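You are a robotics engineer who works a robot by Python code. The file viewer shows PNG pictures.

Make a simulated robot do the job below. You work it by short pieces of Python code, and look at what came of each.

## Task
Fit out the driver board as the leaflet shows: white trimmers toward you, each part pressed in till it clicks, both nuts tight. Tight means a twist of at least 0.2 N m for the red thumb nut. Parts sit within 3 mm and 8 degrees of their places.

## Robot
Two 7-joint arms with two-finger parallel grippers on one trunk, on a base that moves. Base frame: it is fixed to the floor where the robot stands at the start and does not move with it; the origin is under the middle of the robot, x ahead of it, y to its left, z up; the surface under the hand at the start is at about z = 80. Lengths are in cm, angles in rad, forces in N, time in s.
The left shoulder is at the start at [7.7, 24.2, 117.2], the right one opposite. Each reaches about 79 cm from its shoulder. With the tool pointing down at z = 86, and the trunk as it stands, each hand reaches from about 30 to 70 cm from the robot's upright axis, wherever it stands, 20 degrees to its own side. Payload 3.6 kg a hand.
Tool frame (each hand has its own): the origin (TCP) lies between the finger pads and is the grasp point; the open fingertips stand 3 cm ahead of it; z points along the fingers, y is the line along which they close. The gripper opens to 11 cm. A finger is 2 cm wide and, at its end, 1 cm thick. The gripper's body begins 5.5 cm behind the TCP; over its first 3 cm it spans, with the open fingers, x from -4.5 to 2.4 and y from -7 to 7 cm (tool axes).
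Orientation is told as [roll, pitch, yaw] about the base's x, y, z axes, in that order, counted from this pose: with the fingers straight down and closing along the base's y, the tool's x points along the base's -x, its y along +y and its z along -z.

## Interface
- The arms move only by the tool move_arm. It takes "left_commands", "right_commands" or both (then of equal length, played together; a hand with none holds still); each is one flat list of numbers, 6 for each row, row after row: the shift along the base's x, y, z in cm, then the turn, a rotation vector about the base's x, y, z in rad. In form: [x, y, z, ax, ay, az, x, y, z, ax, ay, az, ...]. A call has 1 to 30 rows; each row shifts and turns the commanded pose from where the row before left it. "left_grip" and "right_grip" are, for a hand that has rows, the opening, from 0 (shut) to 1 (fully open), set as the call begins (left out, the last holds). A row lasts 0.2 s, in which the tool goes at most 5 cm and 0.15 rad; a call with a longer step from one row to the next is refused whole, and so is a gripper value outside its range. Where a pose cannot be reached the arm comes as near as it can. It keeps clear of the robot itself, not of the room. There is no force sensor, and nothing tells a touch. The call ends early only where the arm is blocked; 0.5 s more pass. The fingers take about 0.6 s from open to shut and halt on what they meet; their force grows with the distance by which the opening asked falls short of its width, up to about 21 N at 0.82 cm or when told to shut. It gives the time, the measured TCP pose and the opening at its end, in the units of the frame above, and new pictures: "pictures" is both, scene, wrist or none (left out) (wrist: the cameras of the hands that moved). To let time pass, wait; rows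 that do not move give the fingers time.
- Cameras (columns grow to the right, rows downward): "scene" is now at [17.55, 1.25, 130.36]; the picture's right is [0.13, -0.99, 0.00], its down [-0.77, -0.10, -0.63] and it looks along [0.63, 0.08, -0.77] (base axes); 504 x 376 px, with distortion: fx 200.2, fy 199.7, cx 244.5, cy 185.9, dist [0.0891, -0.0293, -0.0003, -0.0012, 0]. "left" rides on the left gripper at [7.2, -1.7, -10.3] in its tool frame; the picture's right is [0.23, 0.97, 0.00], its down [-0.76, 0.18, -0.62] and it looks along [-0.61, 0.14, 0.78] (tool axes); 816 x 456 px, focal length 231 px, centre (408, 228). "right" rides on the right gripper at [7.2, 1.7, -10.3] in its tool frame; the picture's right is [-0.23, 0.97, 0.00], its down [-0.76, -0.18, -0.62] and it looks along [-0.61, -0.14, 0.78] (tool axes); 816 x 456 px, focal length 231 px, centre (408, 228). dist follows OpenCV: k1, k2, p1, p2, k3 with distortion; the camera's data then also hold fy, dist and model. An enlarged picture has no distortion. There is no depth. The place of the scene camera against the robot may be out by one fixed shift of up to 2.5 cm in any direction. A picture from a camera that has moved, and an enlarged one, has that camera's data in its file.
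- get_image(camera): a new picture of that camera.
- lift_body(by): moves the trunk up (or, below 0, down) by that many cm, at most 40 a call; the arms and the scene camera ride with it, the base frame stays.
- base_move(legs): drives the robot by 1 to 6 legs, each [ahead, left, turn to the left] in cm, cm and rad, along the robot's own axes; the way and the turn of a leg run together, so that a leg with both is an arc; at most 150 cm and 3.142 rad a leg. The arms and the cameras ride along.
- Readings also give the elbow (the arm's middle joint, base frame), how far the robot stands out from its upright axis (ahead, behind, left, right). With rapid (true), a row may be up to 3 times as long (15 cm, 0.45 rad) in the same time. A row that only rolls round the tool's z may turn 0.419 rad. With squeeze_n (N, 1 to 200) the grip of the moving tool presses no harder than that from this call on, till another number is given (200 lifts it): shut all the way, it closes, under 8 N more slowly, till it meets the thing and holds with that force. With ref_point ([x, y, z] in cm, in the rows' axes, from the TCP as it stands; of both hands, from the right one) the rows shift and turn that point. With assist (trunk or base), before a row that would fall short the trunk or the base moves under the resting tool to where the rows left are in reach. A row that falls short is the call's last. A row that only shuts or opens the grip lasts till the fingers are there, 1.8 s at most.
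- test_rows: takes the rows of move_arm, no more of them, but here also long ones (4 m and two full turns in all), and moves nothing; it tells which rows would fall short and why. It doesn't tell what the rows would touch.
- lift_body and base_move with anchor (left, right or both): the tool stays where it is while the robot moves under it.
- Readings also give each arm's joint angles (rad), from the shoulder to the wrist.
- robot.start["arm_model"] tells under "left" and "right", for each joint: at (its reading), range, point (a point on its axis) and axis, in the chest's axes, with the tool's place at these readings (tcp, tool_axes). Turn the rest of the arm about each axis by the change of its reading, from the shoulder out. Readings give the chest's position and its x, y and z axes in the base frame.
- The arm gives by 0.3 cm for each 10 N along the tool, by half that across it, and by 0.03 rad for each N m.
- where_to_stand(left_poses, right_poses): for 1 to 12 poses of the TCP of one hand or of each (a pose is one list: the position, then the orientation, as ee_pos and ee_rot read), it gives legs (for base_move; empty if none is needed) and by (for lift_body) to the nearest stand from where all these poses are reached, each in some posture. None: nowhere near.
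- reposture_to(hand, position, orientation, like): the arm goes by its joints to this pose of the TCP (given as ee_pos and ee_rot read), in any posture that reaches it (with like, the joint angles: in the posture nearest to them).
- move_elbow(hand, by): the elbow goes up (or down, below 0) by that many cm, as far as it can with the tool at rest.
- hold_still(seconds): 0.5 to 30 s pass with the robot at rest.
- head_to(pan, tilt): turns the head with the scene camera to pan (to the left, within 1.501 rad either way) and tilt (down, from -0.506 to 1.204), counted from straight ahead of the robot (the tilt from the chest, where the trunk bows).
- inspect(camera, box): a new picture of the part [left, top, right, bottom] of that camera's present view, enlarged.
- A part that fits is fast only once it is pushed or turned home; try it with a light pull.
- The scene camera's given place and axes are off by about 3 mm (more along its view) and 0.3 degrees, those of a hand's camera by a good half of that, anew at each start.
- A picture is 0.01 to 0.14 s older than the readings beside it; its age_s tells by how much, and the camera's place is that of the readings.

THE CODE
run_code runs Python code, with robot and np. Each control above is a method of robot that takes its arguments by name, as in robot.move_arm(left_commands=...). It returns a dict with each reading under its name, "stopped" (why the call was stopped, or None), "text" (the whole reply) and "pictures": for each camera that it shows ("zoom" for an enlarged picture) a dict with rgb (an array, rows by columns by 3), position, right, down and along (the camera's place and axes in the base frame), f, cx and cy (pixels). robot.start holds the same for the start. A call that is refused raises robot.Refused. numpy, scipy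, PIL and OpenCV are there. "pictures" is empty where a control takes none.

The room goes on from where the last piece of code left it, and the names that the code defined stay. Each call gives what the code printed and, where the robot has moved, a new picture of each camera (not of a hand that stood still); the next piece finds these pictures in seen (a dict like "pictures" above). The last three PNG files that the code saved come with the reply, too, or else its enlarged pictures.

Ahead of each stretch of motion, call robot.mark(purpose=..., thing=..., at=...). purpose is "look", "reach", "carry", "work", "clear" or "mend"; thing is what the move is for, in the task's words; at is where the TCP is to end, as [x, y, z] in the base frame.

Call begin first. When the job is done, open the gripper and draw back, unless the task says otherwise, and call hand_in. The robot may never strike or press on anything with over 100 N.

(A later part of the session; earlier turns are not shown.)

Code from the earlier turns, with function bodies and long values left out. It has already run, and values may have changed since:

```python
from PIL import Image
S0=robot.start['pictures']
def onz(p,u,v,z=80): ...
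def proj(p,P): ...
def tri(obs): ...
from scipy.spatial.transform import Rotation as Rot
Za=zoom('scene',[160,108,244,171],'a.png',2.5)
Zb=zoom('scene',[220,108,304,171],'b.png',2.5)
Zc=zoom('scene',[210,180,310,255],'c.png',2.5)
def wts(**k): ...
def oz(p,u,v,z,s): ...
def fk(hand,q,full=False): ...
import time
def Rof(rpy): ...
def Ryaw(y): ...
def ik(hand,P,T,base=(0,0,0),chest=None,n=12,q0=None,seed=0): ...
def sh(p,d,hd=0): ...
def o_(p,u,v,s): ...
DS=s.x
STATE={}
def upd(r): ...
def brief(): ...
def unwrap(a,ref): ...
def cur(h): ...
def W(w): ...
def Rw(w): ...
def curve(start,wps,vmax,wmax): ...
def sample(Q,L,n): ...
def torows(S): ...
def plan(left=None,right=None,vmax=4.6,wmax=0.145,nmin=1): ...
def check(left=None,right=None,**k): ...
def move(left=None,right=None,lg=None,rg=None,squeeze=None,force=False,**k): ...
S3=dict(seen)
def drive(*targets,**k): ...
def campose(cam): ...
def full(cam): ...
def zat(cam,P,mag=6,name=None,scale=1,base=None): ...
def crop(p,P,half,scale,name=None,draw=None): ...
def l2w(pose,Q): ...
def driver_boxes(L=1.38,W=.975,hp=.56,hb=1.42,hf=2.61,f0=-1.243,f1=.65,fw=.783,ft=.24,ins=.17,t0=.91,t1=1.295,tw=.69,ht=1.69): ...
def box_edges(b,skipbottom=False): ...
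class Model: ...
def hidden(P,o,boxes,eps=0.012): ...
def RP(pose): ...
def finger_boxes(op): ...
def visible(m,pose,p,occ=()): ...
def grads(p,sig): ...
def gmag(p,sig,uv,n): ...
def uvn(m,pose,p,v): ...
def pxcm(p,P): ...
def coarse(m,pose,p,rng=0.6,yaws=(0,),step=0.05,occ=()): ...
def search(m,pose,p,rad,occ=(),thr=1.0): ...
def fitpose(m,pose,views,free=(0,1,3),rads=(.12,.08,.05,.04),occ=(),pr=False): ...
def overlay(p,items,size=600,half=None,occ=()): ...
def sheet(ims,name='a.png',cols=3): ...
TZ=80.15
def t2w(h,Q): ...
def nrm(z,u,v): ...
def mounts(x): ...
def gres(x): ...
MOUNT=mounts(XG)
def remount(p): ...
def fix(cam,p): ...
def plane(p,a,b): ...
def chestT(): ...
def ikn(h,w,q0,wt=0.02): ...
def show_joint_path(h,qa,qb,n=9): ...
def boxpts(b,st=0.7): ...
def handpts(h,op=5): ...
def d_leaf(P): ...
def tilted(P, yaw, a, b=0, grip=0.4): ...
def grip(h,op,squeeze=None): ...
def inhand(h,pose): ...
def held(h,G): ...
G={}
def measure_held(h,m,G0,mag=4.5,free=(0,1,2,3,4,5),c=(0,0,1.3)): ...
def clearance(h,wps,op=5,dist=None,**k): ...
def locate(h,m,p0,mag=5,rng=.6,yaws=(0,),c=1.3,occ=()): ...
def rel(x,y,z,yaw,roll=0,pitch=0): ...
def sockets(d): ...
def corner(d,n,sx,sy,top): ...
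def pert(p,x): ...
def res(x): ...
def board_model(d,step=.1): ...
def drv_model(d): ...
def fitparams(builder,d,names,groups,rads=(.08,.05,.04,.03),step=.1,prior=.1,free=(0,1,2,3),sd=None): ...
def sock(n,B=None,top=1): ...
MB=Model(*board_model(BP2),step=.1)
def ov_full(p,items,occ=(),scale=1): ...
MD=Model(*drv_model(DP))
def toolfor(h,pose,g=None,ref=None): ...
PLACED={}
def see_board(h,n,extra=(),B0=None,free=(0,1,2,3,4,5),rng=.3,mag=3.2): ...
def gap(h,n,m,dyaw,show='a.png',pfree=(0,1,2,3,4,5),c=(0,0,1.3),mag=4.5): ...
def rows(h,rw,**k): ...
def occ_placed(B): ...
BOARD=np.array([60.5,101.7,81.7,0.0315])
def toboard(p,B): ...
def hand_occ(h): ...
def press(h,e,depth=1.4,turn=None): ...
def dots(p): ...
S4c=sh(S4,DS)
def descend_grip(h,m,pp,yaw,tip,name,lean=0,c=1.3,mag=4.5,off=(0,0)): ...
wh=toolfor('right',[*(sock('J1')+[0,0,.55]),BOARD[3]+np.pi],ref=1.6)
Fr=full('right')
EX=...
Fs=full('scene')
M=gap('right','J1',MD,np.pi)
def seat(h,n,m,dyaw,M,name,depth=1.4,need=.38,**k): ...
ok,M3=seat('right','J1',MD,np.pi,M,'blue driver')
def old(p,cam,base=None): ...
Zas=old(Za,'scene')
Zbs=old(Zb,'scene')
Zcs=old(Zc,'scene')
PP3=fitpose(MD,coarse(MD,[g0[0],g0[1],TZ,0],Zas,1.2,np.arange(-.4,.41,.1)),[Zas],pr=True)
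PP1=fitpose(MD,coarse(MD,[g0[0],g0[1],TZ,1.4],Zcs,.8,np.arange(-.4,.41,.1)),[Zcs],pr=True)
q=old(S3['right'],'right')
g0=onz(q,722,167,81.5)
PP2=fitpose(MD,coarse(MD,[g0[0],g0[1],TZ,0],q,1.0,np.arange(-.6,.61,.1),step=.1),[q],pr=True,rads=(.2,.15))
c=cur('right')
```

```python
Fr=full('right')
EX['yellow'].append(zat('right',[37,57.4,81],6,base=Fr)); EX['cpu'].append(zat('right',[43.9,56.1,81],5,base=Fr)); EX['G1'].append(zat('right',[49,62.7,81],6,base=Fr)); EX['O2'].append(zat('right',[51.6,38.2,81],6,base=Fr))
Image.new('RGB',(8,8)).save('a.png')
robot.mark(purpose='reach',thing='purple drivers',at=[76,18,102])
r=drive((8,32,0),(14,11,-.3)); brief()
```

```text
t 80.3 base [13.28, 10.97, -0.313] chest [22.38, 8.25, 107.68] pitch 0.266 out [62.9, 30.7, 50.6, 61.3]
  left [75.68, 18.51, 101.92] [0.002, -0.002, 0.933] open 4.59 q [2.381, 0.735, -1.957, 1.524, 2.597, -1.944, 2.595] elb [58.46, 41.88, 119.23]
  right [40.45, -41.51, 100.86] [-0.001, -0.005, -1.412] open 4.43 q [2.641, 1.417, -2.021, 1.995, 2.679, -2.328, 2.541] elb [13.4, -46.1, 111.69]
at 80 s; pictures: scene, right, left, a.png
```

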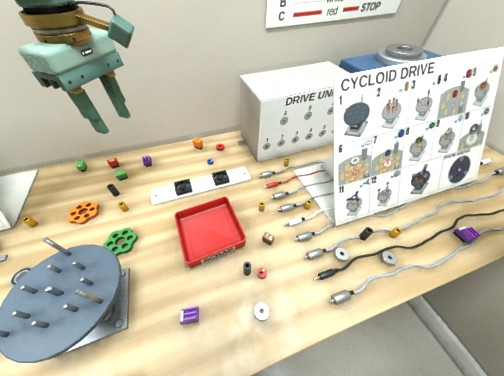

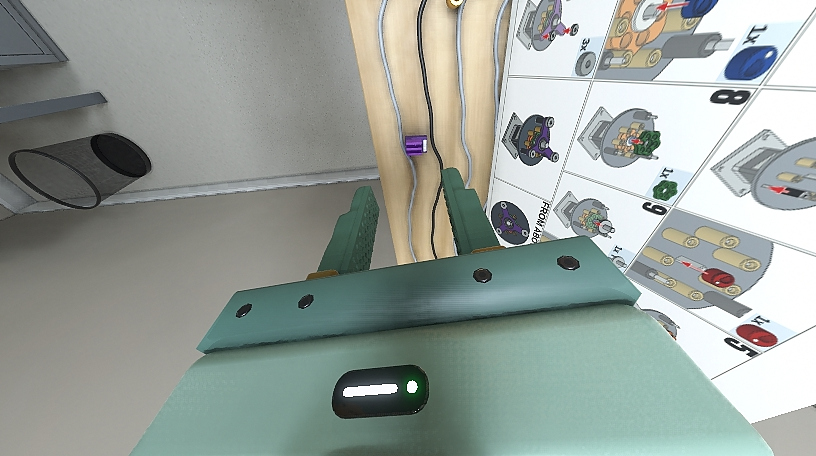

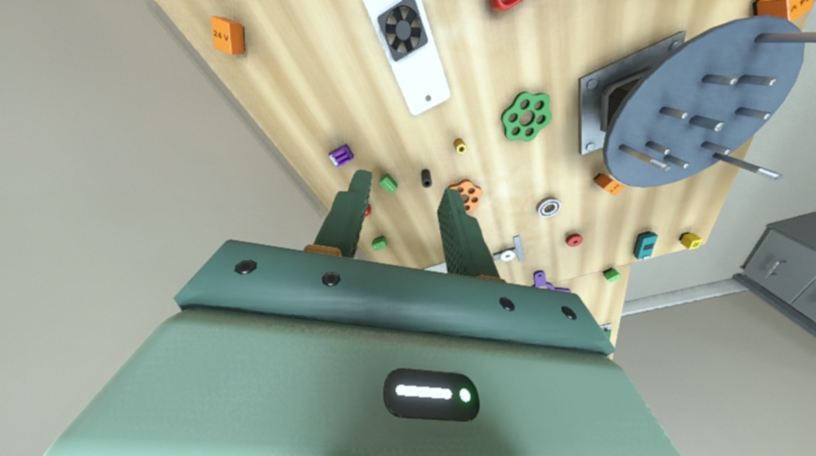

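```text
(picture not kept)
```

```python
V,PP3,_=locate('left',MD,PP3,6,.9); V2,PP2,_=locate('right',MD,PP2,6)
Fl=full('left');Fs=full('scene')
EX['O3']=[zat('left',onz(Fl,228,35,81.5),6,base=Fl),zat('scene',onz(Fs,198,143,81.5),6,base=Fs)]
EX['G4']=[zat('left',onz(Fl,388,184,81),6,base=Fl),zat('scene',onz(Fs,121,174,81),6,base=Fs)]
EX['brown']=[zat('scene',onz(Fs,268,239,81),6,base=Fs)]
wl=[*PP3[:2],87.6,PP3[3]+np.pi/2]; wr=[*PP2[:2],87.6,PP2[3]-np.pi/2]
robot.mark(purpose='reach',thing='purple drivers',at=wl[:3])
r=move(left=[(82,18.6,95,1.4),wl],right=[(*PP2[:2],93,wr[3]),wr],vmax=3.5); brief()
V,p1,p2=locate('left',MD,PP3); PP3=(p1+p2)/2; V2,p1,p2=locate('right',MD,PP2); PP2=(p1+p2)/2
sheet([overlay(V,[(MD,PP3)],400),overlay(V2,[(MD,PP2)],400)])
```

```text
fit [85.569, 18.831, 80.15, 0.029, 0.0, 0.0] n 609 med px 0.48
  fit [85.442, 18.76, 80.446, 0.032, 0.0, 0.0] n 608 med px 0.28
  fit [41.27, -44.275, 80.15, -0.033, 0.0, 0.0] n 641 med px 0.25
  fit [41.268, -44.227, 80.289, -0.033, 0.0, 0.0] n 641 med px 0.25
check 7 rows: every row is in reach
t 82.2 base [13.27, 10.99, -0.313] chest [22.38, 8.25, 107.68] pitch 0.266 out [72.6, 30.7, 45.8, 61.5]
  left [85.57, 18.9, 87.56] [0.004, 0.0, 1.6] open 4.59 q [2.044, 0.553, -2.044, 1.037, 2.403, -1.625, 2.805] elb [62.45, 35.79, 111.58]
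  right [41.17, -44.17, 87.69] [-0.003, 0.005, -1.602] open 4.43 q [2.306, 1.48, -2.086, 1.976, 2.171, -1.829, 2.349] elb [12.52, -46.44, 108.22]
  fit [85.601, 18.944, 80.15, 0.037, 0.0, 0.0] n 658 med px 0.48
  fit [85.606, 18.921, 80.199, 0.038, 0.0, 0.0] n 658 med px 0.48
  fit [41.196, -44.227, 80.15, -0.031, 0.0, 0.0] n 666 med px 0.25
  fit [41.199, -44.214, 80.178, -0.032, 0.0, 0.0] n 666 med px 0.26
at 82 s; pictures: scene, right, left, a.png
```

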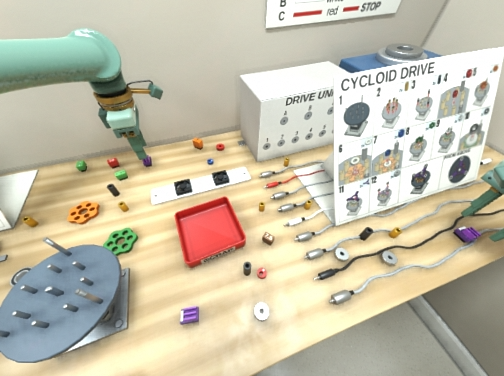

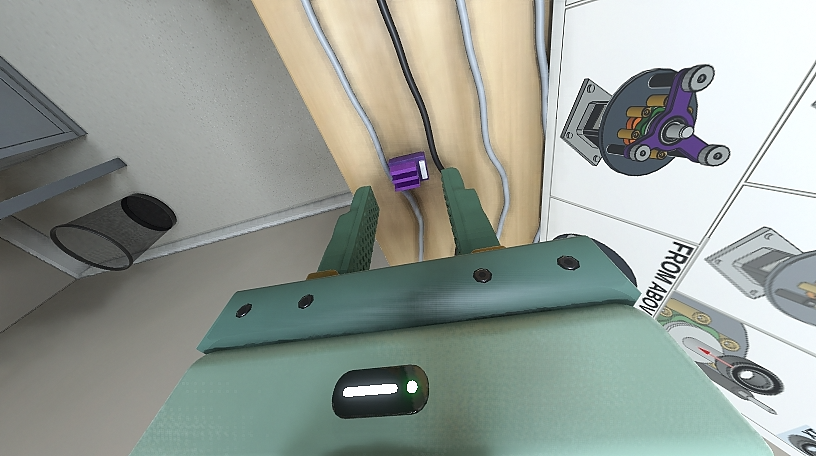

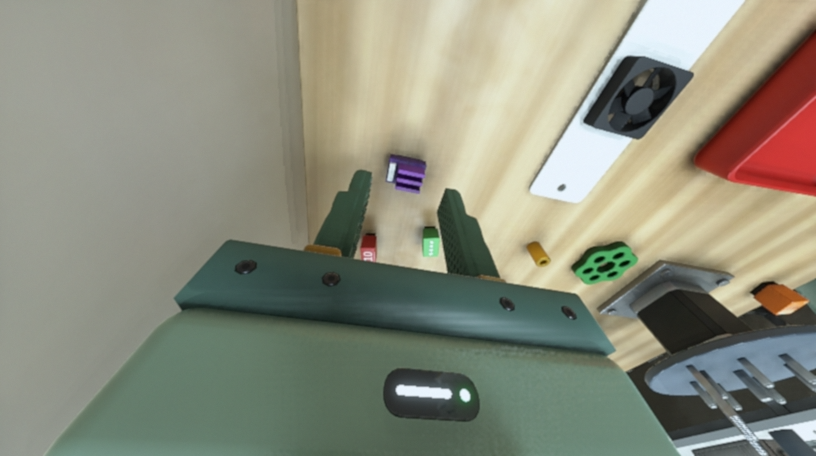

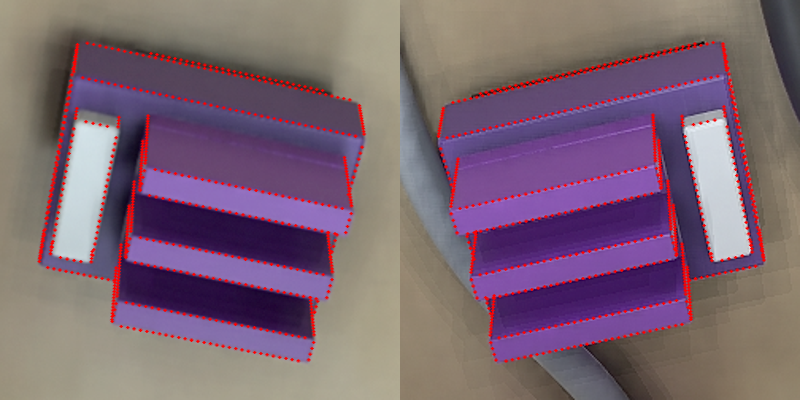

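```python
def pick(jobs,name):
    # jobs: hand -> dict(m,pp,yaw,tip,lean,c,mag,off)
    wg={}
    for h,j in jobs.items():
        pp=j['pp']; off=j.get('off',(0,0)); wg[h]=tilted([pp[0]+off[0],pp[1]+off[1],pp[2]+j['tip']+0.4],unwrap(j['yaw'],cur(h)[3]),j.get('lean',0))
    robot.mark(purpose='reach',thing=name,at=next(iter(wg.values()))[:3].tolist())
    move(**{h:[w] for h,w in wg.items()},vmax=1.8); ims=[]
    for h,j in jobs.items():
        m,pp,c,mag=j['m'],j['pp'],j.get('c',1.3),j.get('mag',4.5)
        V=zat(h,np.array(pp[:3])+[0,0,c],mag); p1=fitpose(m,coarse(m,pp,V,.35),[V]); p2=fitpose(m,p1,[V],free=(0,1,2,3),pr=True)
        g=inhand(h,p2); want=Rw(wg[h]).T@(np.array(pp[:3])-wg[h][:3]); print(' in tool',g[1],'wanted',want)
        if np.abs(g[1]-want).max()>.3: sheet([overlay(V,[(m,p2)],500)]); raise RuntimeError('part not where wanted')
        Rg=g[0]; ax=[k for k in range(2) if abs(Rg[1,k])>.7][0]; a=Rg[:,ax]*np.sign(Rg[1,ax]); rv=np.cross(a,[0,1,0])
        G[h]=(Rot.from_rotvec(rv).as_matrix()@Rg,np.array([g[1][0],0,g[1][2]]))
    a={}
    for h in jobs: a[h+'_commands']=[0]*6; a[h+'_grip']=0
    upd(robot.move_arm(**a))
    for h,j in jobs.items():
        g,V,po=measure_held(h,j['m'],G[h],j.get('mag',4.5),c=(0,0,j.get('c',1.3)),free=j.get('free',(0,1,2,3,4,5))); G[h]=g; ims.append(overlay(V,[(j['m'],po)],400)); j['V']=V; j['po']=po
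    sheet(ims)
pick({'left':dict(m=MD,pp=PP3,yaw=PP3[3]+np.pi/2,tip=.84),'right':dict(m=MD,pp=PP2,yaw=PP2[3]-np.pi/2,tip=.84)},'purple drivers')
cl,cr=cur('left'),cur('right')
wl=[cl+[0,0,4.5,0,0,0],(77,19,97,.6),rel(52,13,103,-1.54)]; wr=[cr+[0,0,4.5,0,0,0],(42,-38,98,-.9),rel(47,-15,103,1.6)]
check(left=wl,right=wr); print(wl[-1],wr[-1])
```

```text
check 3 rows: every row is in reach
  fit [85.452, 18.884, 80.154, 0.035, 0.0, 0.0] n 643 med px 0.48
 in tool [ 0.031 -0.056  3.876] wanted [0.   0.   3.84]
  fit [41.261, -44.171, 80.217, -0.035, 0.0, 0.0] n 653 med px 0.26
 in tool [ 0.091 -0.124  3.872] wanted [0.   0.   3.84]
 held left t [ 0.119 -0.015  3.766] was [0.031 0.    3.876] drot [ 0.001 -0.001  0.005] axes u [ 0.005 -1.    -0.001] z [ 0.     0.001 -1.   ] open 2.69
 held right t [0.094 0.009 3.811] was [0.091 0.    3.872] drot [ 0.    -0.002 -0.001] axes u [0.001 1.    0.   ] z [-0.002  0.    -1.   ] open 2.69
check 26 rows: every row is in reach
[ 66.746   7.347 103.     -1.853   0.      0.   ] [ 53.368 -17.753 103.      1.287   0.      0.   ]
at 84 s; pictures: scene, right, left, a.png
```

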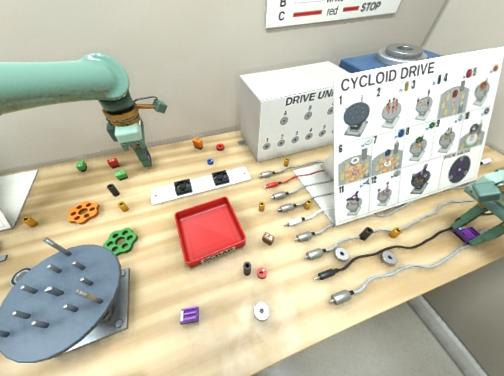

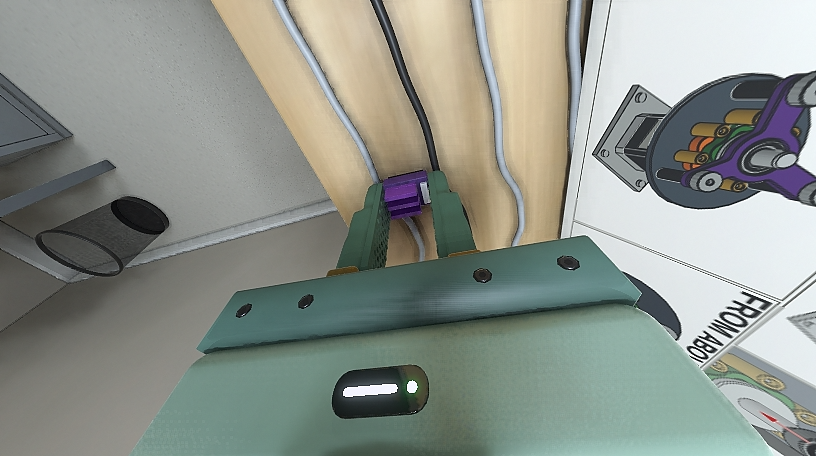

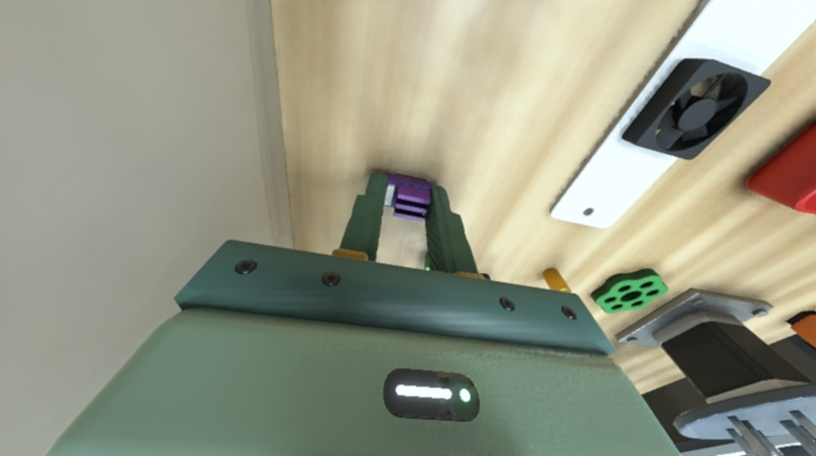

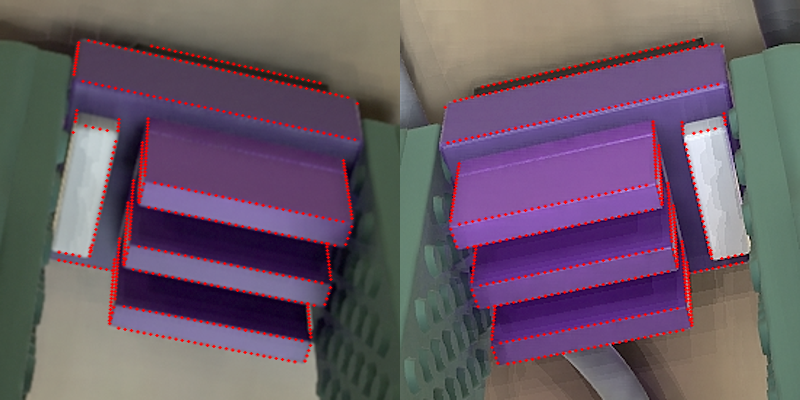

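```python
def square(g):
    R=np.round(g[0]); return (R,g[1])
def setz(h,z):
    c=MOUNT[h][0]; R,t=square(G[h]); p=t+R@[0,0,1.3]; k=(z-1.3-c[2])/(p[2]-c[2]); G[h]=(R,c+(p-c)*k-R@[0,0,1.3]); print(G[h][1])
setz('left',3.85); setz('right',3.85)
robot.mark(purpose='carry',thing='purple drivers',at=wl[-1][:3].tolist())
r=move(left=wl,right=wr)
robot.mark(purpose='carry',thing='purple drivers',at=[59,110,103])
r=drive((8,27,0),(7,98,0)); brief()
```

```text
[ 0.07  -0.005  3.85 ]
[0.072 0.003 3.85 ]
check 26 rows: every row is in reach
t 94.5 base [8.19, 97.76, -0.005] chest [17.57, 97.65, 107.65] pitch 0.267 out [57.8, 31.3, 44.4, 47.6]
  left [59.91, 110.39, 103.1] [-0.003, -0.004, -1.541] open 2.69 q [2.035, 0.527, -1.358, 1.667, 2.669, -2.365, 0.541] elb [47.19, 134.85, 113.25]
  right [54.69, 82.08, 102.84] [0.001, 0.001, 1.591] open 2.69 q [2.14, 0.674, -1.456, 1.913, 2.686, -2.213, 0.473] elb [44.04, 55.78, 115.29]
at 95 s; pictures: scene, right, left
```

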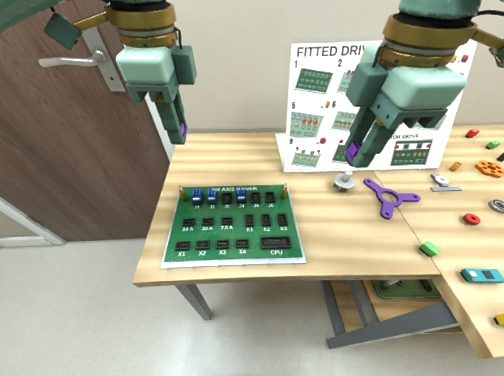

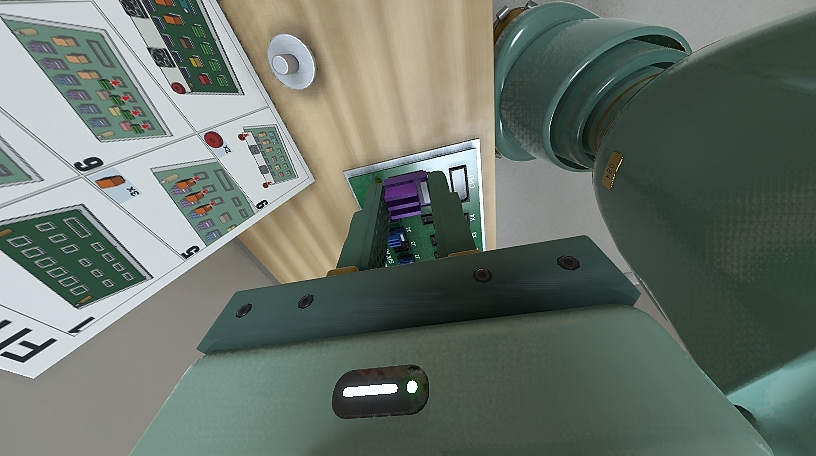

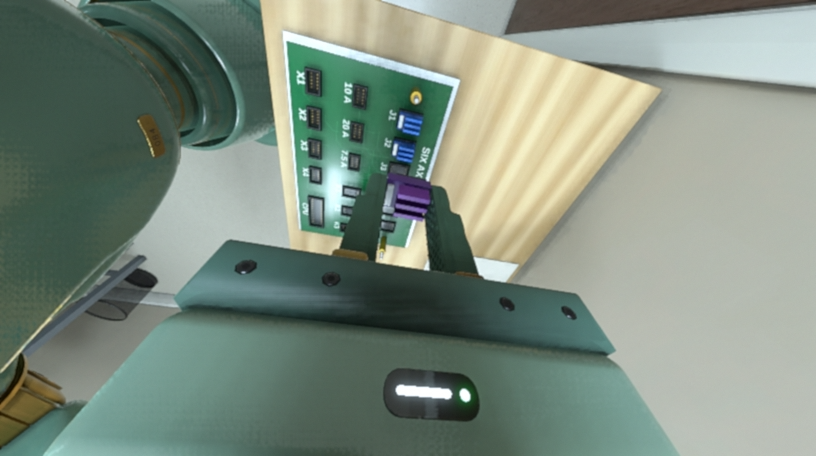

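```python
def gap(h,n,m,dyaw,show='a.png',c=(0,0,1.3),mag=4.5,seated=False):
    po=held(h,G[h]); V=zat(h,RP(po)[0]@np.array(c)+po[:3],mag)
    p1=fitpose(m,coarse(m,po,V,.3),[V],free=(0,1,3,4,5) if not seated else (0,1,3)); p2=fitpose(m,p1,[V],free=(0,1,2,3,4,5),rads=(.08,.05,.04,.03))
    B,Vs,occ=see_board(h,n,[(m.boxes,p1)]); s=sock(n,B)
    po=p1
    if seated:
        q=p1.copy(); q[:2]=s[:2]; o=V['position']; d=p1[:3]+c-o; k=np.linalg.norm(s[:2]-o[:2])/np.linalg.norm(d[:2]); pc=o+d*k-c
        po=p1.copy(); po[:3]=pc
    e=s-po[:3]; tilt=Rot.from_matrix(RP(B)[0]@Rot.from_euler('z',dyaw).as_matrix()@RP(p2)[0].T).as_rotvec()
    print(' %s top - plug bottom'%n,e,'free fit',s-p2[:3],'turn',tilt,'in tool',inhand(h,po)[1],'open',STATE[h+'_opening'])
    if show: sheet([ov_full(Vs[0],[(m,p1),(MB,B)],occ_placed(B),1.1)],show)
    return dict(g=inhand(h,po),po=po,B=B,e=e,ef=s-p2[:3],tilt=tilt,V=Vs,e1=s-p1[:3],Vp=V,p2=p2)
def seat(h,n,m,dyaw,M,name,depth=1.4,need=.38,**k):
    e=M['e']; tz=M['tilt'][2]
    robot.mark(purpose='work',thing=name+' into '+n,at=(cur(h)[:3]+e-[0,0,.5]).tolist())
    press(h,e,depth,[0,0,tz] if abs(tz)>.01 else None)
    return pull(h,n,m,dyaw,name,depth,need,**k)
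def pull(h,n,m,dyaw,name,depth,need=.38,**k):
    M2=gap(h,n,m,dyaw,show=None,seated=True,**k); d=M2['e'][2]; dh=M2['e1'][2]
    print(' pressed: depth %.2f hand depth %.2f'%(d,dh))
    if d<need or dh<need:
        sheet([ov_full(M2['V'][0],[(m,M2['po']),(MB,M2['B'])],occ_placed(M2['B']),1.3)]); return False,M2
    up=depth-dh
    robot.mark(purpose='work',thing='light pull on '+name,at=cur(h)[:3].tolist())
    rows(h,[[0,0,up/2],[0,0,up/2],[0,0,.28]])
    M3=gap(h,n,m,dyaw,show=None,seated=True,**k); print(' pulled: depth %.2f hand depth %.2f'%(M3['e'][2],M3['e1'][2]))
    sheet([ov_full(M3['V'][0],[(m,M3['po'])],occ_placed(M3['B']),.8)])
    ok=abs(M3['e'][2]-d)<.1
    if ok: PLACED[n]=(m,dyaw)
    return ok,M3
def above(h,n,dyaw,ref,g=.55): return toolfor(h,[*(sock(n)+[0,0,g]),BOARD[3]+dyaw],ref=ref)
wh=above('left','J3',np.pi,-1.54)
robot.mark(purpose='carry',thing='purple driver to J3',at=wh[:3].tolist())
r=move(left=[wh+[0,0,5,0,0,0],wh],vmax=3.5)
M=gap('left','J3',MD,np.pi)
```

```text
check 7 rows: every row is in reach
  fit [60.561, 101.736, 81.718, 0.034, -0.002, -0.0] n 2286 med px 0.52
 J3 top - plug bottom [-0.052  0.433 -0.506] free fit [-0.031  0.388 -0.611] turn [-0.008 -0.006  0.009] in tool [ 0.096 -0.014  3.85 ] open 2.69
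at 96 s; pictures: scene, left, a.png
```

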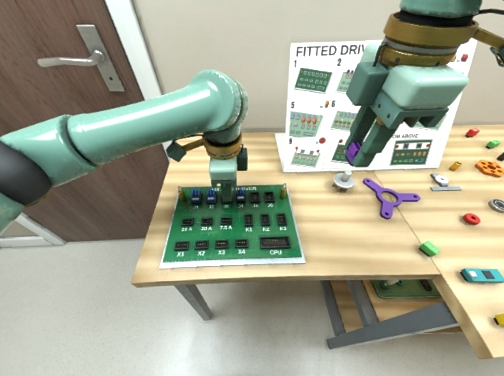

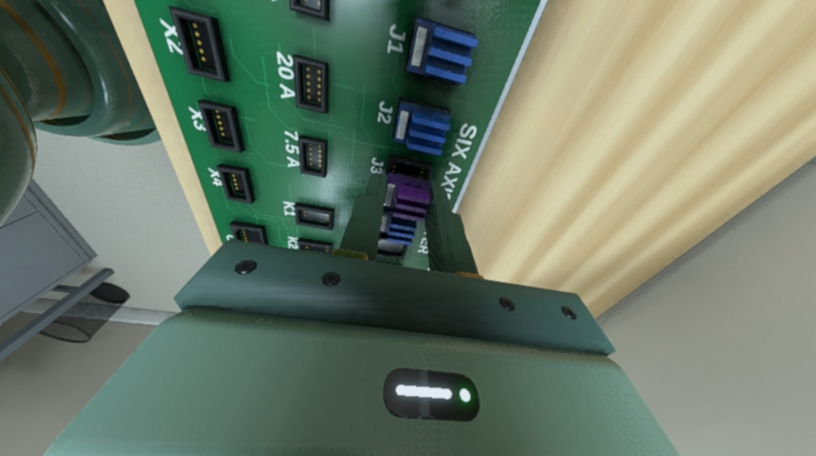

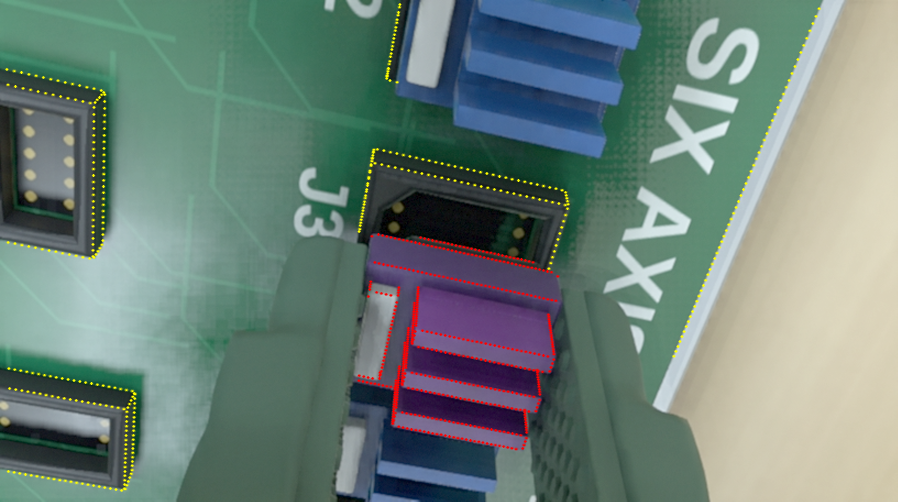

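```python
print(wh); brief()
M=gap('left','J3',MD,np.pi,show=None)
z=zat('scene',sock('J3')+[0,0,1.5],6,'a.png',1.6)
```

```text
[ 60.452 103.369  86.669  -1.539   0.      0.   ]
t 96.4 base [8.19, 97.71, -0.005] chest [17.56, 97.42, 107.56] pitch 0.268 out [58.2, 31.3, 38.6, 47.8]
  left [60.57, 102.94, 86.64] [0.0, 0.002, -1.541] open 2.69 q [1.632, 0.346, -1.347, 1.653, 2.136, -2.159, 0.485] elb [49.37, 129.28, 101.8]
  right [54.71, 82.0, 102.89] [0.001, -0.001, 1.591] open 2.69 q [2.143, 0.674, -1.456, 1.913, 2.69, -2.213, 0.475] elb [44.22, 55.9, 115.03]
  fit [60.561, 101.736, 81.719, 0.034, -0.002, -0.0] n 2294 med px 0.52
 J3 top - plug bottom [-0.052  0.433 -0.506] free fit [-0.031  0.388 -0.612] turn [-0.008 -0.006  0.009] in tool [ 0.095 -0.014  3.85 ] open 2.69
at 96 s; pictures: a.png
```

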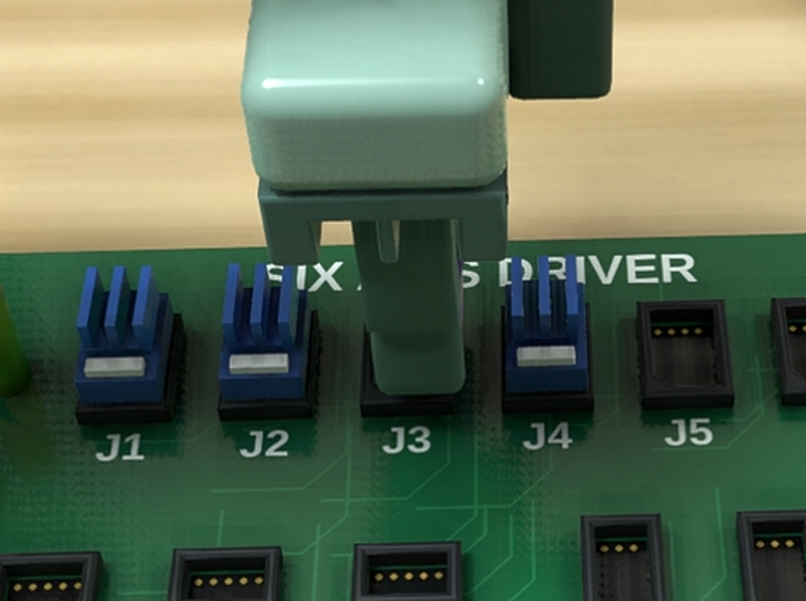

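```python
def insert(h,n,m,dyaw,M,name,**k):
    for it in range(3):
        e=M['e']*.7+M['ef']*.3
        if np.hypot(*e[:2])<.2 and abs(M['tilt'][2])<.03: break
        rows(h,[[e[0],e[1],min(0,e[2]+.28),0,0,M['tilt'][2] if abs(M['tilt'][2])>.01 else 0]])
        M=gap(h,n,m,dyaw,show=None,**{a:b for a,b in k.items() if a in('c','mag')})
    M=dict(M); M['e']=M['e']*.7+M['ef']*.3
    return seat(h,n,m,dyaw,M,name,**k)
ok,M3=insert('left','J3',MD,np.pi,M,'purple driver'); print(ok)
```

```text
fit [60.615, 101.832, 81.696, 0.032, 0.007, 0.002] n 1874 med px 0.62
 J3 top - plug bottom [ 0.121 -0.036 -0.223] free fit [ 0.142 -0.089 -0.346] turn [ 0.002 -0.004  0.008] in tool [ 0.096 -0.017  3.85 ] open 2.69
  fit [60.582, 101.674, 81.782, 0.035, 0.002, -0.003] n 2112 med px 0.57
 J3 top - plug bottom [-0.024 -0.006  0.521] free fit [-0.019 -0.033  0.455] turn [ 0.005 -0.003  0.008] in tool [ 0.1   -0.023  3.776] open 2.69
 pressed: depth 0.52 hand depth 0.59
  fit [60.575, 101.669, 81.797, 0.035, -0.0, -0.002] n 2116 med px 0.52
 J3 top - plug bottom [-0.022 -0.005  0.51 ] free fit [-0.018 -0.026  0.458] turn [ 0.002 -0.008  0.009] in tool [ 0.107 -0.024  3.764] open 2.69
 pulled: depth 0.51 hand depth 0.60
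True
at 100 s; pictures: scene, left, a.png
```

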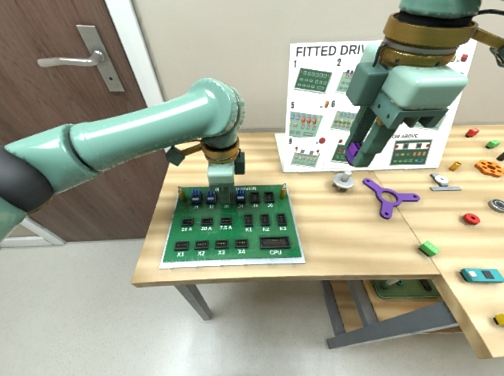

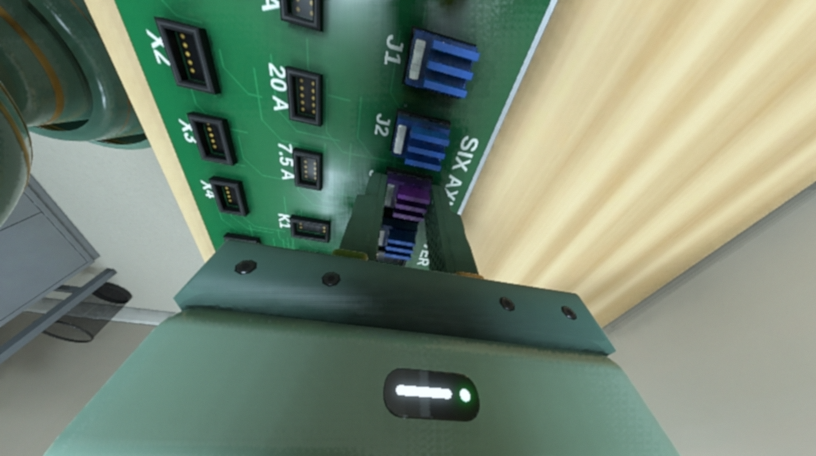

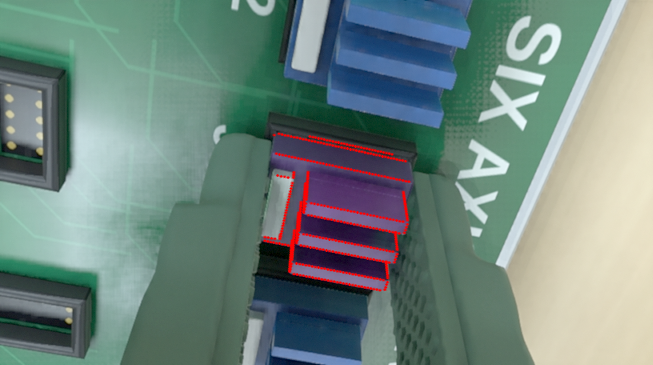

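```python
robot.mark(purpose='clear',thing='purple driver in J3',at=rel(56,25,102,-1.3)[:3].tolist())
grip('left',3.6); c=cur('left')
wh=above('right','J5',np.pi,1.6)
robot.mark(purpose='carry',thing='purple driver to J5',at=wh[:3].tolist())
r=move(left=[c+[0,0,4.5,0,0,0],rel(56,25,102,-1.3)],right=[wh+[-2,-6,11,0,0,0],wh+[0,0,4,0,0,0],wh],vmax=3.5)
M=gap('right','J5',MD,np.pi)
```

```text
check 10 rows: every row is in reach
  fit [60.514, 101.649, 81.86, 0.033, 0.003, -0.006] n 2034 med px 0.50
 J5 top - plug bottom [ 0.242 -0.041 -0.456] free fit [ 0.249 -0.014 -0.514] turn [ 0.012 -0.01   0.   ] in tool [0.09  0.014 3.85 ] open 2.69
at 103 s; pictures: scene, right, left, a.png
```

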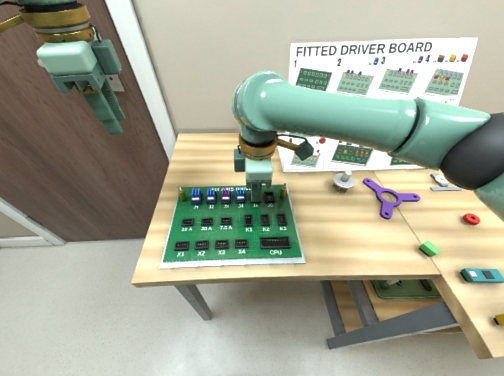

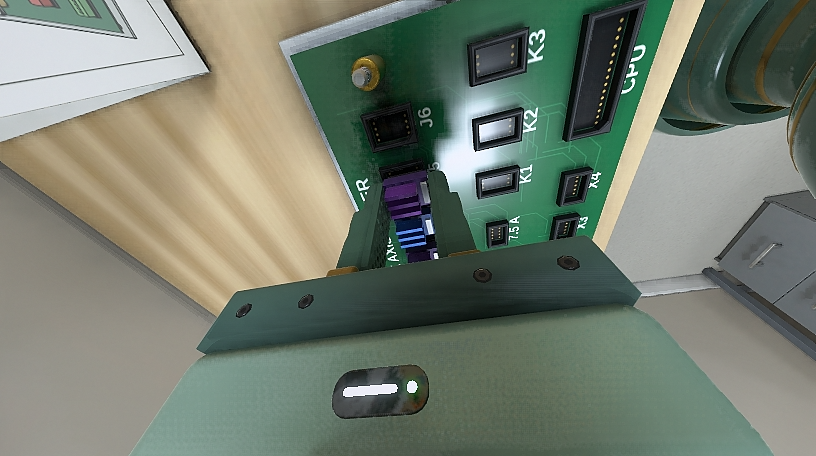

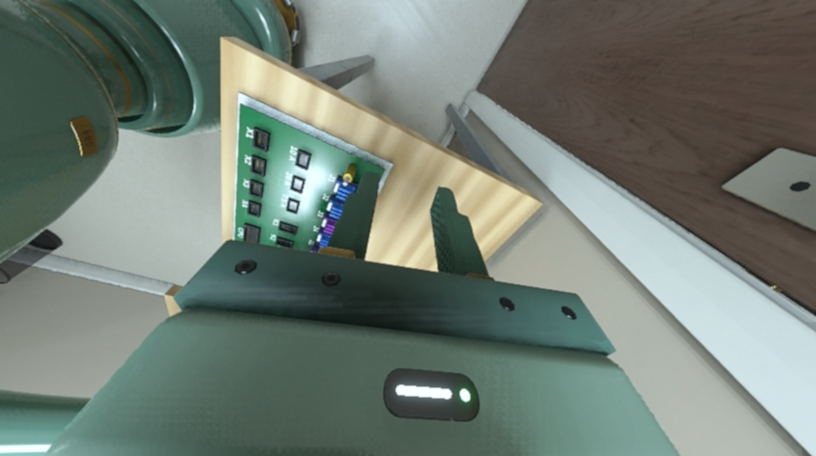

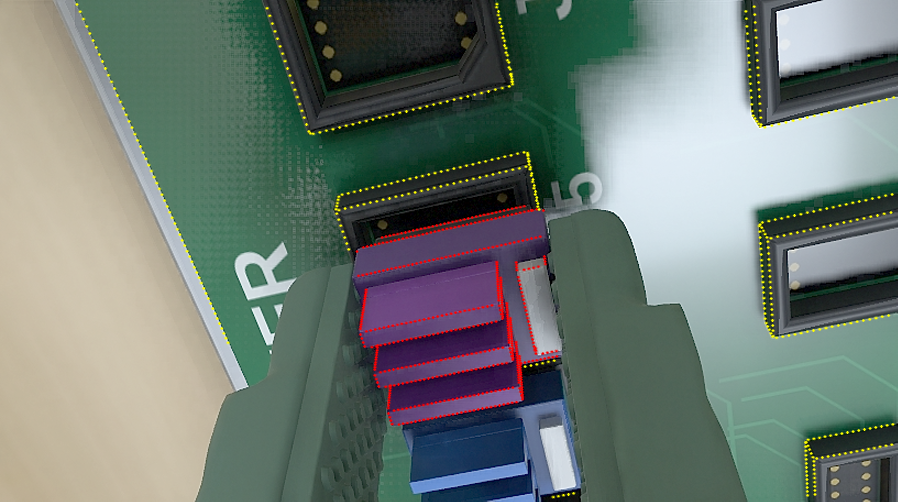

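```python
ok,M3=insert('right','J5',MD,np.pi,M,'purple driver'); print(ok)
```

```text
fit [60.523, 101.542, 81.725, 0.032, 0.001, -0.002] n 2132 med px 0.50
 J5 top - plug bottom [ 0.062 -0.02  -0.203] free fit [ 0.069  0.009 -0.267] turn [ 0.011 -0.005 -0.   ] in tool [0.089 0.013 3.85 ] open 2.69
  fit [60.559, 101.548, 81.761, 0.032, 0.001, -0.001] n 2002 med px 0.52
 J5 top - plug bottom [-0.027  0.005  0.457] free fit [-0.019  0.008  0.482] turn [ 0.01  -0.006 -0.002] in tool [0.126 0.023 3.744] open 2.69
 pressed: depth 0.46 hand depth 0.56
  fit [60.573, 101.558, 81.768, 0.031, 0.003, -0.002] n 1932 med px 0.55
 J5 top - plug bottom [-0.024  0.005  0.447] free fit [-0.015  0.014  0.474] turn [ 0.016 -0.011 -0.001] in tool [0.123 0.022 3.746] open 2.69
 pulled: depth 0.45 hand depth 0.55
True
at 106 s; pictures: scene, right, a.png
```

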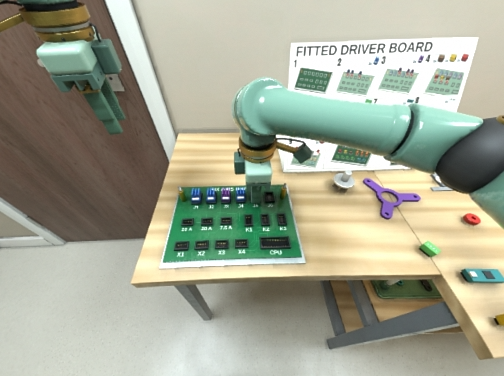

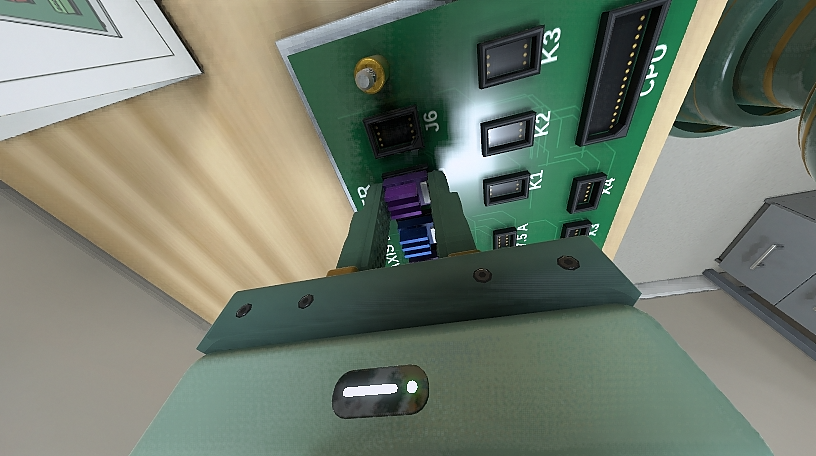

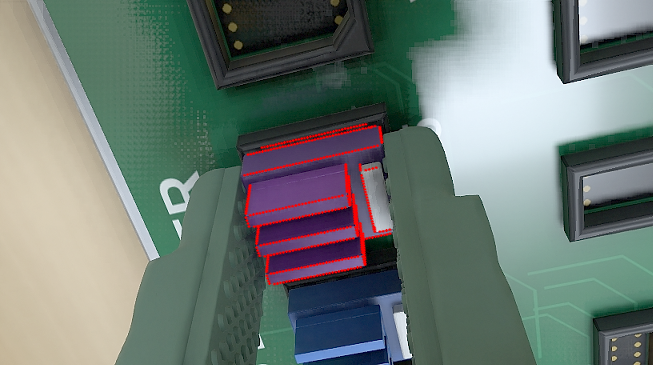

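```python
def blk_model(d):
    L,Wd,hp,hb,ins=d['L'],d['W'],d['hp'],d['hb'],d['ins']
    bx=[(-L,L,-Wd,Wd,hp,hb),(-L+ins,L-ins,-Wd+ins,Wd-ins,0,hp)]
    return bx,box_edges(bx[0])+box_edges(bx[1])[:4]
def fresh(p):
    q={k:v for k,v in p.items() if k!='_g'}; return q
TZ=80.18
FP=dict(L=1.1,W=.685,hp=.6,hb=2.4,ins=.19); KP=dict(L=1.28,W=.795,hp=.6,hb=2.9,ins=.19); XP=dict(L=1.19,W=.715,hp=.6,hb=2.1,ins=.19); CP=dict(L=2.89,W=1.06,hp=.6,hb=1.5,ins=.19)
def init(d,views,c,hs,yaws=np.arange(0,np.pi,.12),rng=.9):
    best=None
    for hb in hs:
        m=Model(*blk_model(dict(d,hb=hb))); po=coarse(m,[c[0],c[1],TZ,0],views[0],rng,yaws,step=.1); pos=[];sc=0
        for p in views:
            q=fitpose(m,coarse(m,po,p,.5,(-.06,0,.06),step=.07),[p],rads=(.15,.08)); pos.append(q)
            v=visible(m,q,p); uv,n=uvn(m,q,p,v); sc+=np.sqrt(gmag(p,1.5,uv,n)).mean()
        if best is None or sc>best[0]: best=(sc,hb,pos)
    print(best); return dict(d,hb=best[1]),best[2]
t0=time.time()
vy=EX['yellow'][::-1]; FP,py_=init(FP,vy,(37,57.4),(2.0,2.2,2.4,2.6))
vg=EX['G1'][::-1]; XP,pg_=init(XP,vg,(49,62.7),(1.8,2.0,2.2))
vo=[EX['O2'][1],EX['O2'][0]]; KP,po_=init(KP,vo,(51.6,38.2),(2.5,2.7,2.9,3.1))
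vc=EX['cpu'][::-1]; CP,pc_=init(CP,vc,(43.9,56.1),(1.3,1.5,1.7))
print(time.time()-t0)
ims=[]
for d,vs,ps in((FP,vy,py_),(XP,vg,pg_),(KP,vo,po_),(CP,vc,pc_)):
    m=Model(*blk_model(d)); ims+=[overlay(v,[(m,p)],300) for v,p in zip(vs,ps)]
sheet(ims,cols=5)
```

```text
(np.float64(9.140009650922334), 2.2, [array([36.486, 57.337, 80.18 ,  1.502,  0.   ,  0.   ]), array([36.185, 57.812, 80.18 ,  1.509,  0.   ,  0.   ]), array([36.716, 57.126, 80.18 ,  1.551,  0.   ,  0.   ])])
(np.float64(6.6672504611642385), 2.0, [array([48.308, 62.703, 80.18 ,  0.516,  0.   ,  0.   ]), array([47.943, 63.083, 80.18 ,  0.498,  0.   ,  0.   ])])
(np.float64(5.892278230414018), 2.7, [array([51.517, 38.113, 80.18 ,  2.251,  0.   ,  0.   ]), array([51.684, 38.145, 80.18 ,  2.282,  0.   ,  0.   ])])
(np.float64(9.885178610984958), 1.5, [array([43.399, 56.084, 80.18 ,  1.552,  0.   ,  0.   ]), array([43.049, 56.542, 80.18 ,  1.549,  0.   ,  0.   ]), array([43.649, 55.84 , 80.18 ,  1.556,  0.   ,  0.   ])])
35.9514422416687
at 106 s; pictures: a.png
```

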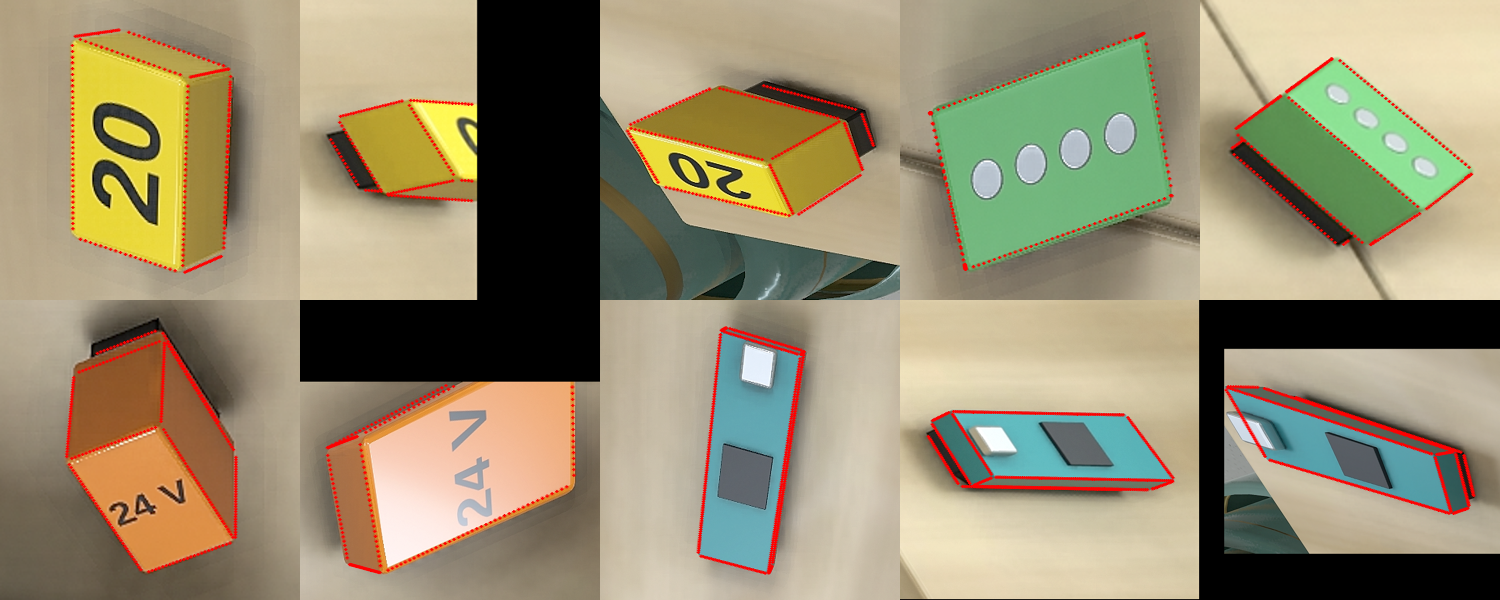

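```python
POS={}
def find(d,p,uv=None,c=None,yaws=np.arange(0,np.pi,.1),rng=.8):
    m=Model(*blk_model(d)); c=onz(p,*uv,TZ+1.2) if uv is not None else c
    return fitpose(m,coarse(m,[c[0],c[1],TZ,0],p,rng,yaws,step=.1),[p],rads=(.15,.08,.05))
def cen(p): return (p['rgb'].shape[1]/2,p['rgb'].shape[0]/2)
KP['hb']=2.9; FP['hb']=2.3
gr={'F':[(p,[v]) for p,v in zip(py_,vy)],'X':[(p,[v]) for p,v in zip(pg_,vg)],'K':[(p,[v]) for p,v in zip(po_,vo)],'C':[(p,[v]) for p,v in zip(pc_,vc)]}
POS['red']=find(FP,Zas,(725/2.5,262/2.5)); gr['F'].append((POS['red'],[Zas]))
POS['brown']=find(FP,EX['brown'][0],cen(EX['brown'][0])); gr['F'].append((POS['brown'],EX['brown']))
POS['G3']=find(XP,Zas,(465/2.5,218/2.5)); gr['X'].append((POS['G3'],[Zas]))
for v in EX['G4'][::-1]: POS['G4']=find(XP,v,cen(v)); gr['X'].append((POS['G4'],[v]))
gr['K']=[(find(KP,v,c=po_[0]),[v]) for v in vo]
for v in EX['O3'][::-1]: POS['O3']=find(KP,v,c=onz(Zbs,692/2.5,290/2.5,81.5),rng=1.2); gr['K'].append((POS['O3'],[v]))
ims=[]; NEW={}
for k,d in(('F',FP),('X',XP),('K',KP),('C',CP)):
    NEW[k],ps=fitparams(blk_model,d,['L','W','hb','ins'],gr[k],rads=(.15,.1,.06,.04),step=.06,free=(0,1,3))
    m=Model(*blk_model(NEW[k])); ims+=[overlay(g[1][0],[(m,p)],250) for g,p in zip(gr[k],ps)]
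sheet(ims,cols=6); print(POS)
```

```text
med px 0.28 n 1239 {'L': 1.063, 'W': 0.669, 'hb': 2.329, 'ins': 0.167}
   [36.504 57.353 80.18   1.499  0.     0.   ]
   [36.178 57.861 80.18   1.505  0.     0.   ]
   [36.797 57.044 80.18   1.531  0.     0.   ]
   [86.498 27.247 80.18   1.769  0.     0.   ]
   [52.181 -4.684 80.18   0.673  0.     0.   ]
med px 0.25 n 1327 {'L': 1.182, 'W': 0.733, 'hb': 2.016, 'ins': 0.167}
   [48.315 62.679 80.18   0.513  0.     0.   ]
   [47.948 63.081 80.18   0.502  0.     0.   ]
   [87.88  35.091 80.18   0.041  0.     0.   ]
   [81.603 25.196 80.18   1.846  0.     0.   ]
   [81.482 25.169 80.18   1.839  0.     0.   ]
med px 0.47 n 1256 {'L': 1.273, 'W': 0.772, 'hb': 2.918, 'ins': 0.171}
   [51.468 38.299 80.18   2.252  0.     0.   ]
   [51.657 38.206 80.18   2.275  0.     0.   ]
   [88.756  3.921 80.18   0.794  0.     0.   ]
   [88.787  3.768 80.18   0.812  0.     0.   ]
med px 0.27 n 1355 {'L': 2.867, 'W': 1.075, 'hb': 1.562, 'ins': 0.234}
   [43.419 56.096 80.18   1.556  0.     0.   ]
   [43.048 56.584 80.18   1.55   0.     0.   ]
   [43.665 55.805 80.18   1.555  0.     0.   ]
{'red': array([86.521, 27.252, 80.18 ,  1.811,  0.   ,  0.   ]), 'brown': array([52.19 , -4.688, 80.18 ,  0.669,  0.   ,  0.   ]), 'G3': array([87.885, 35.088, 80.18 ,  0.033,  0.   ,  0.   ]), 'G4': array([81.485, 25.169, 80.18 ,  1.828,  0.   ,  0.   ]), 'O3': array([88.796,  3.768, 80.18 ,  0.814,  0.   ,  0.   ])}
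at 106 s; pictures: a.png
```

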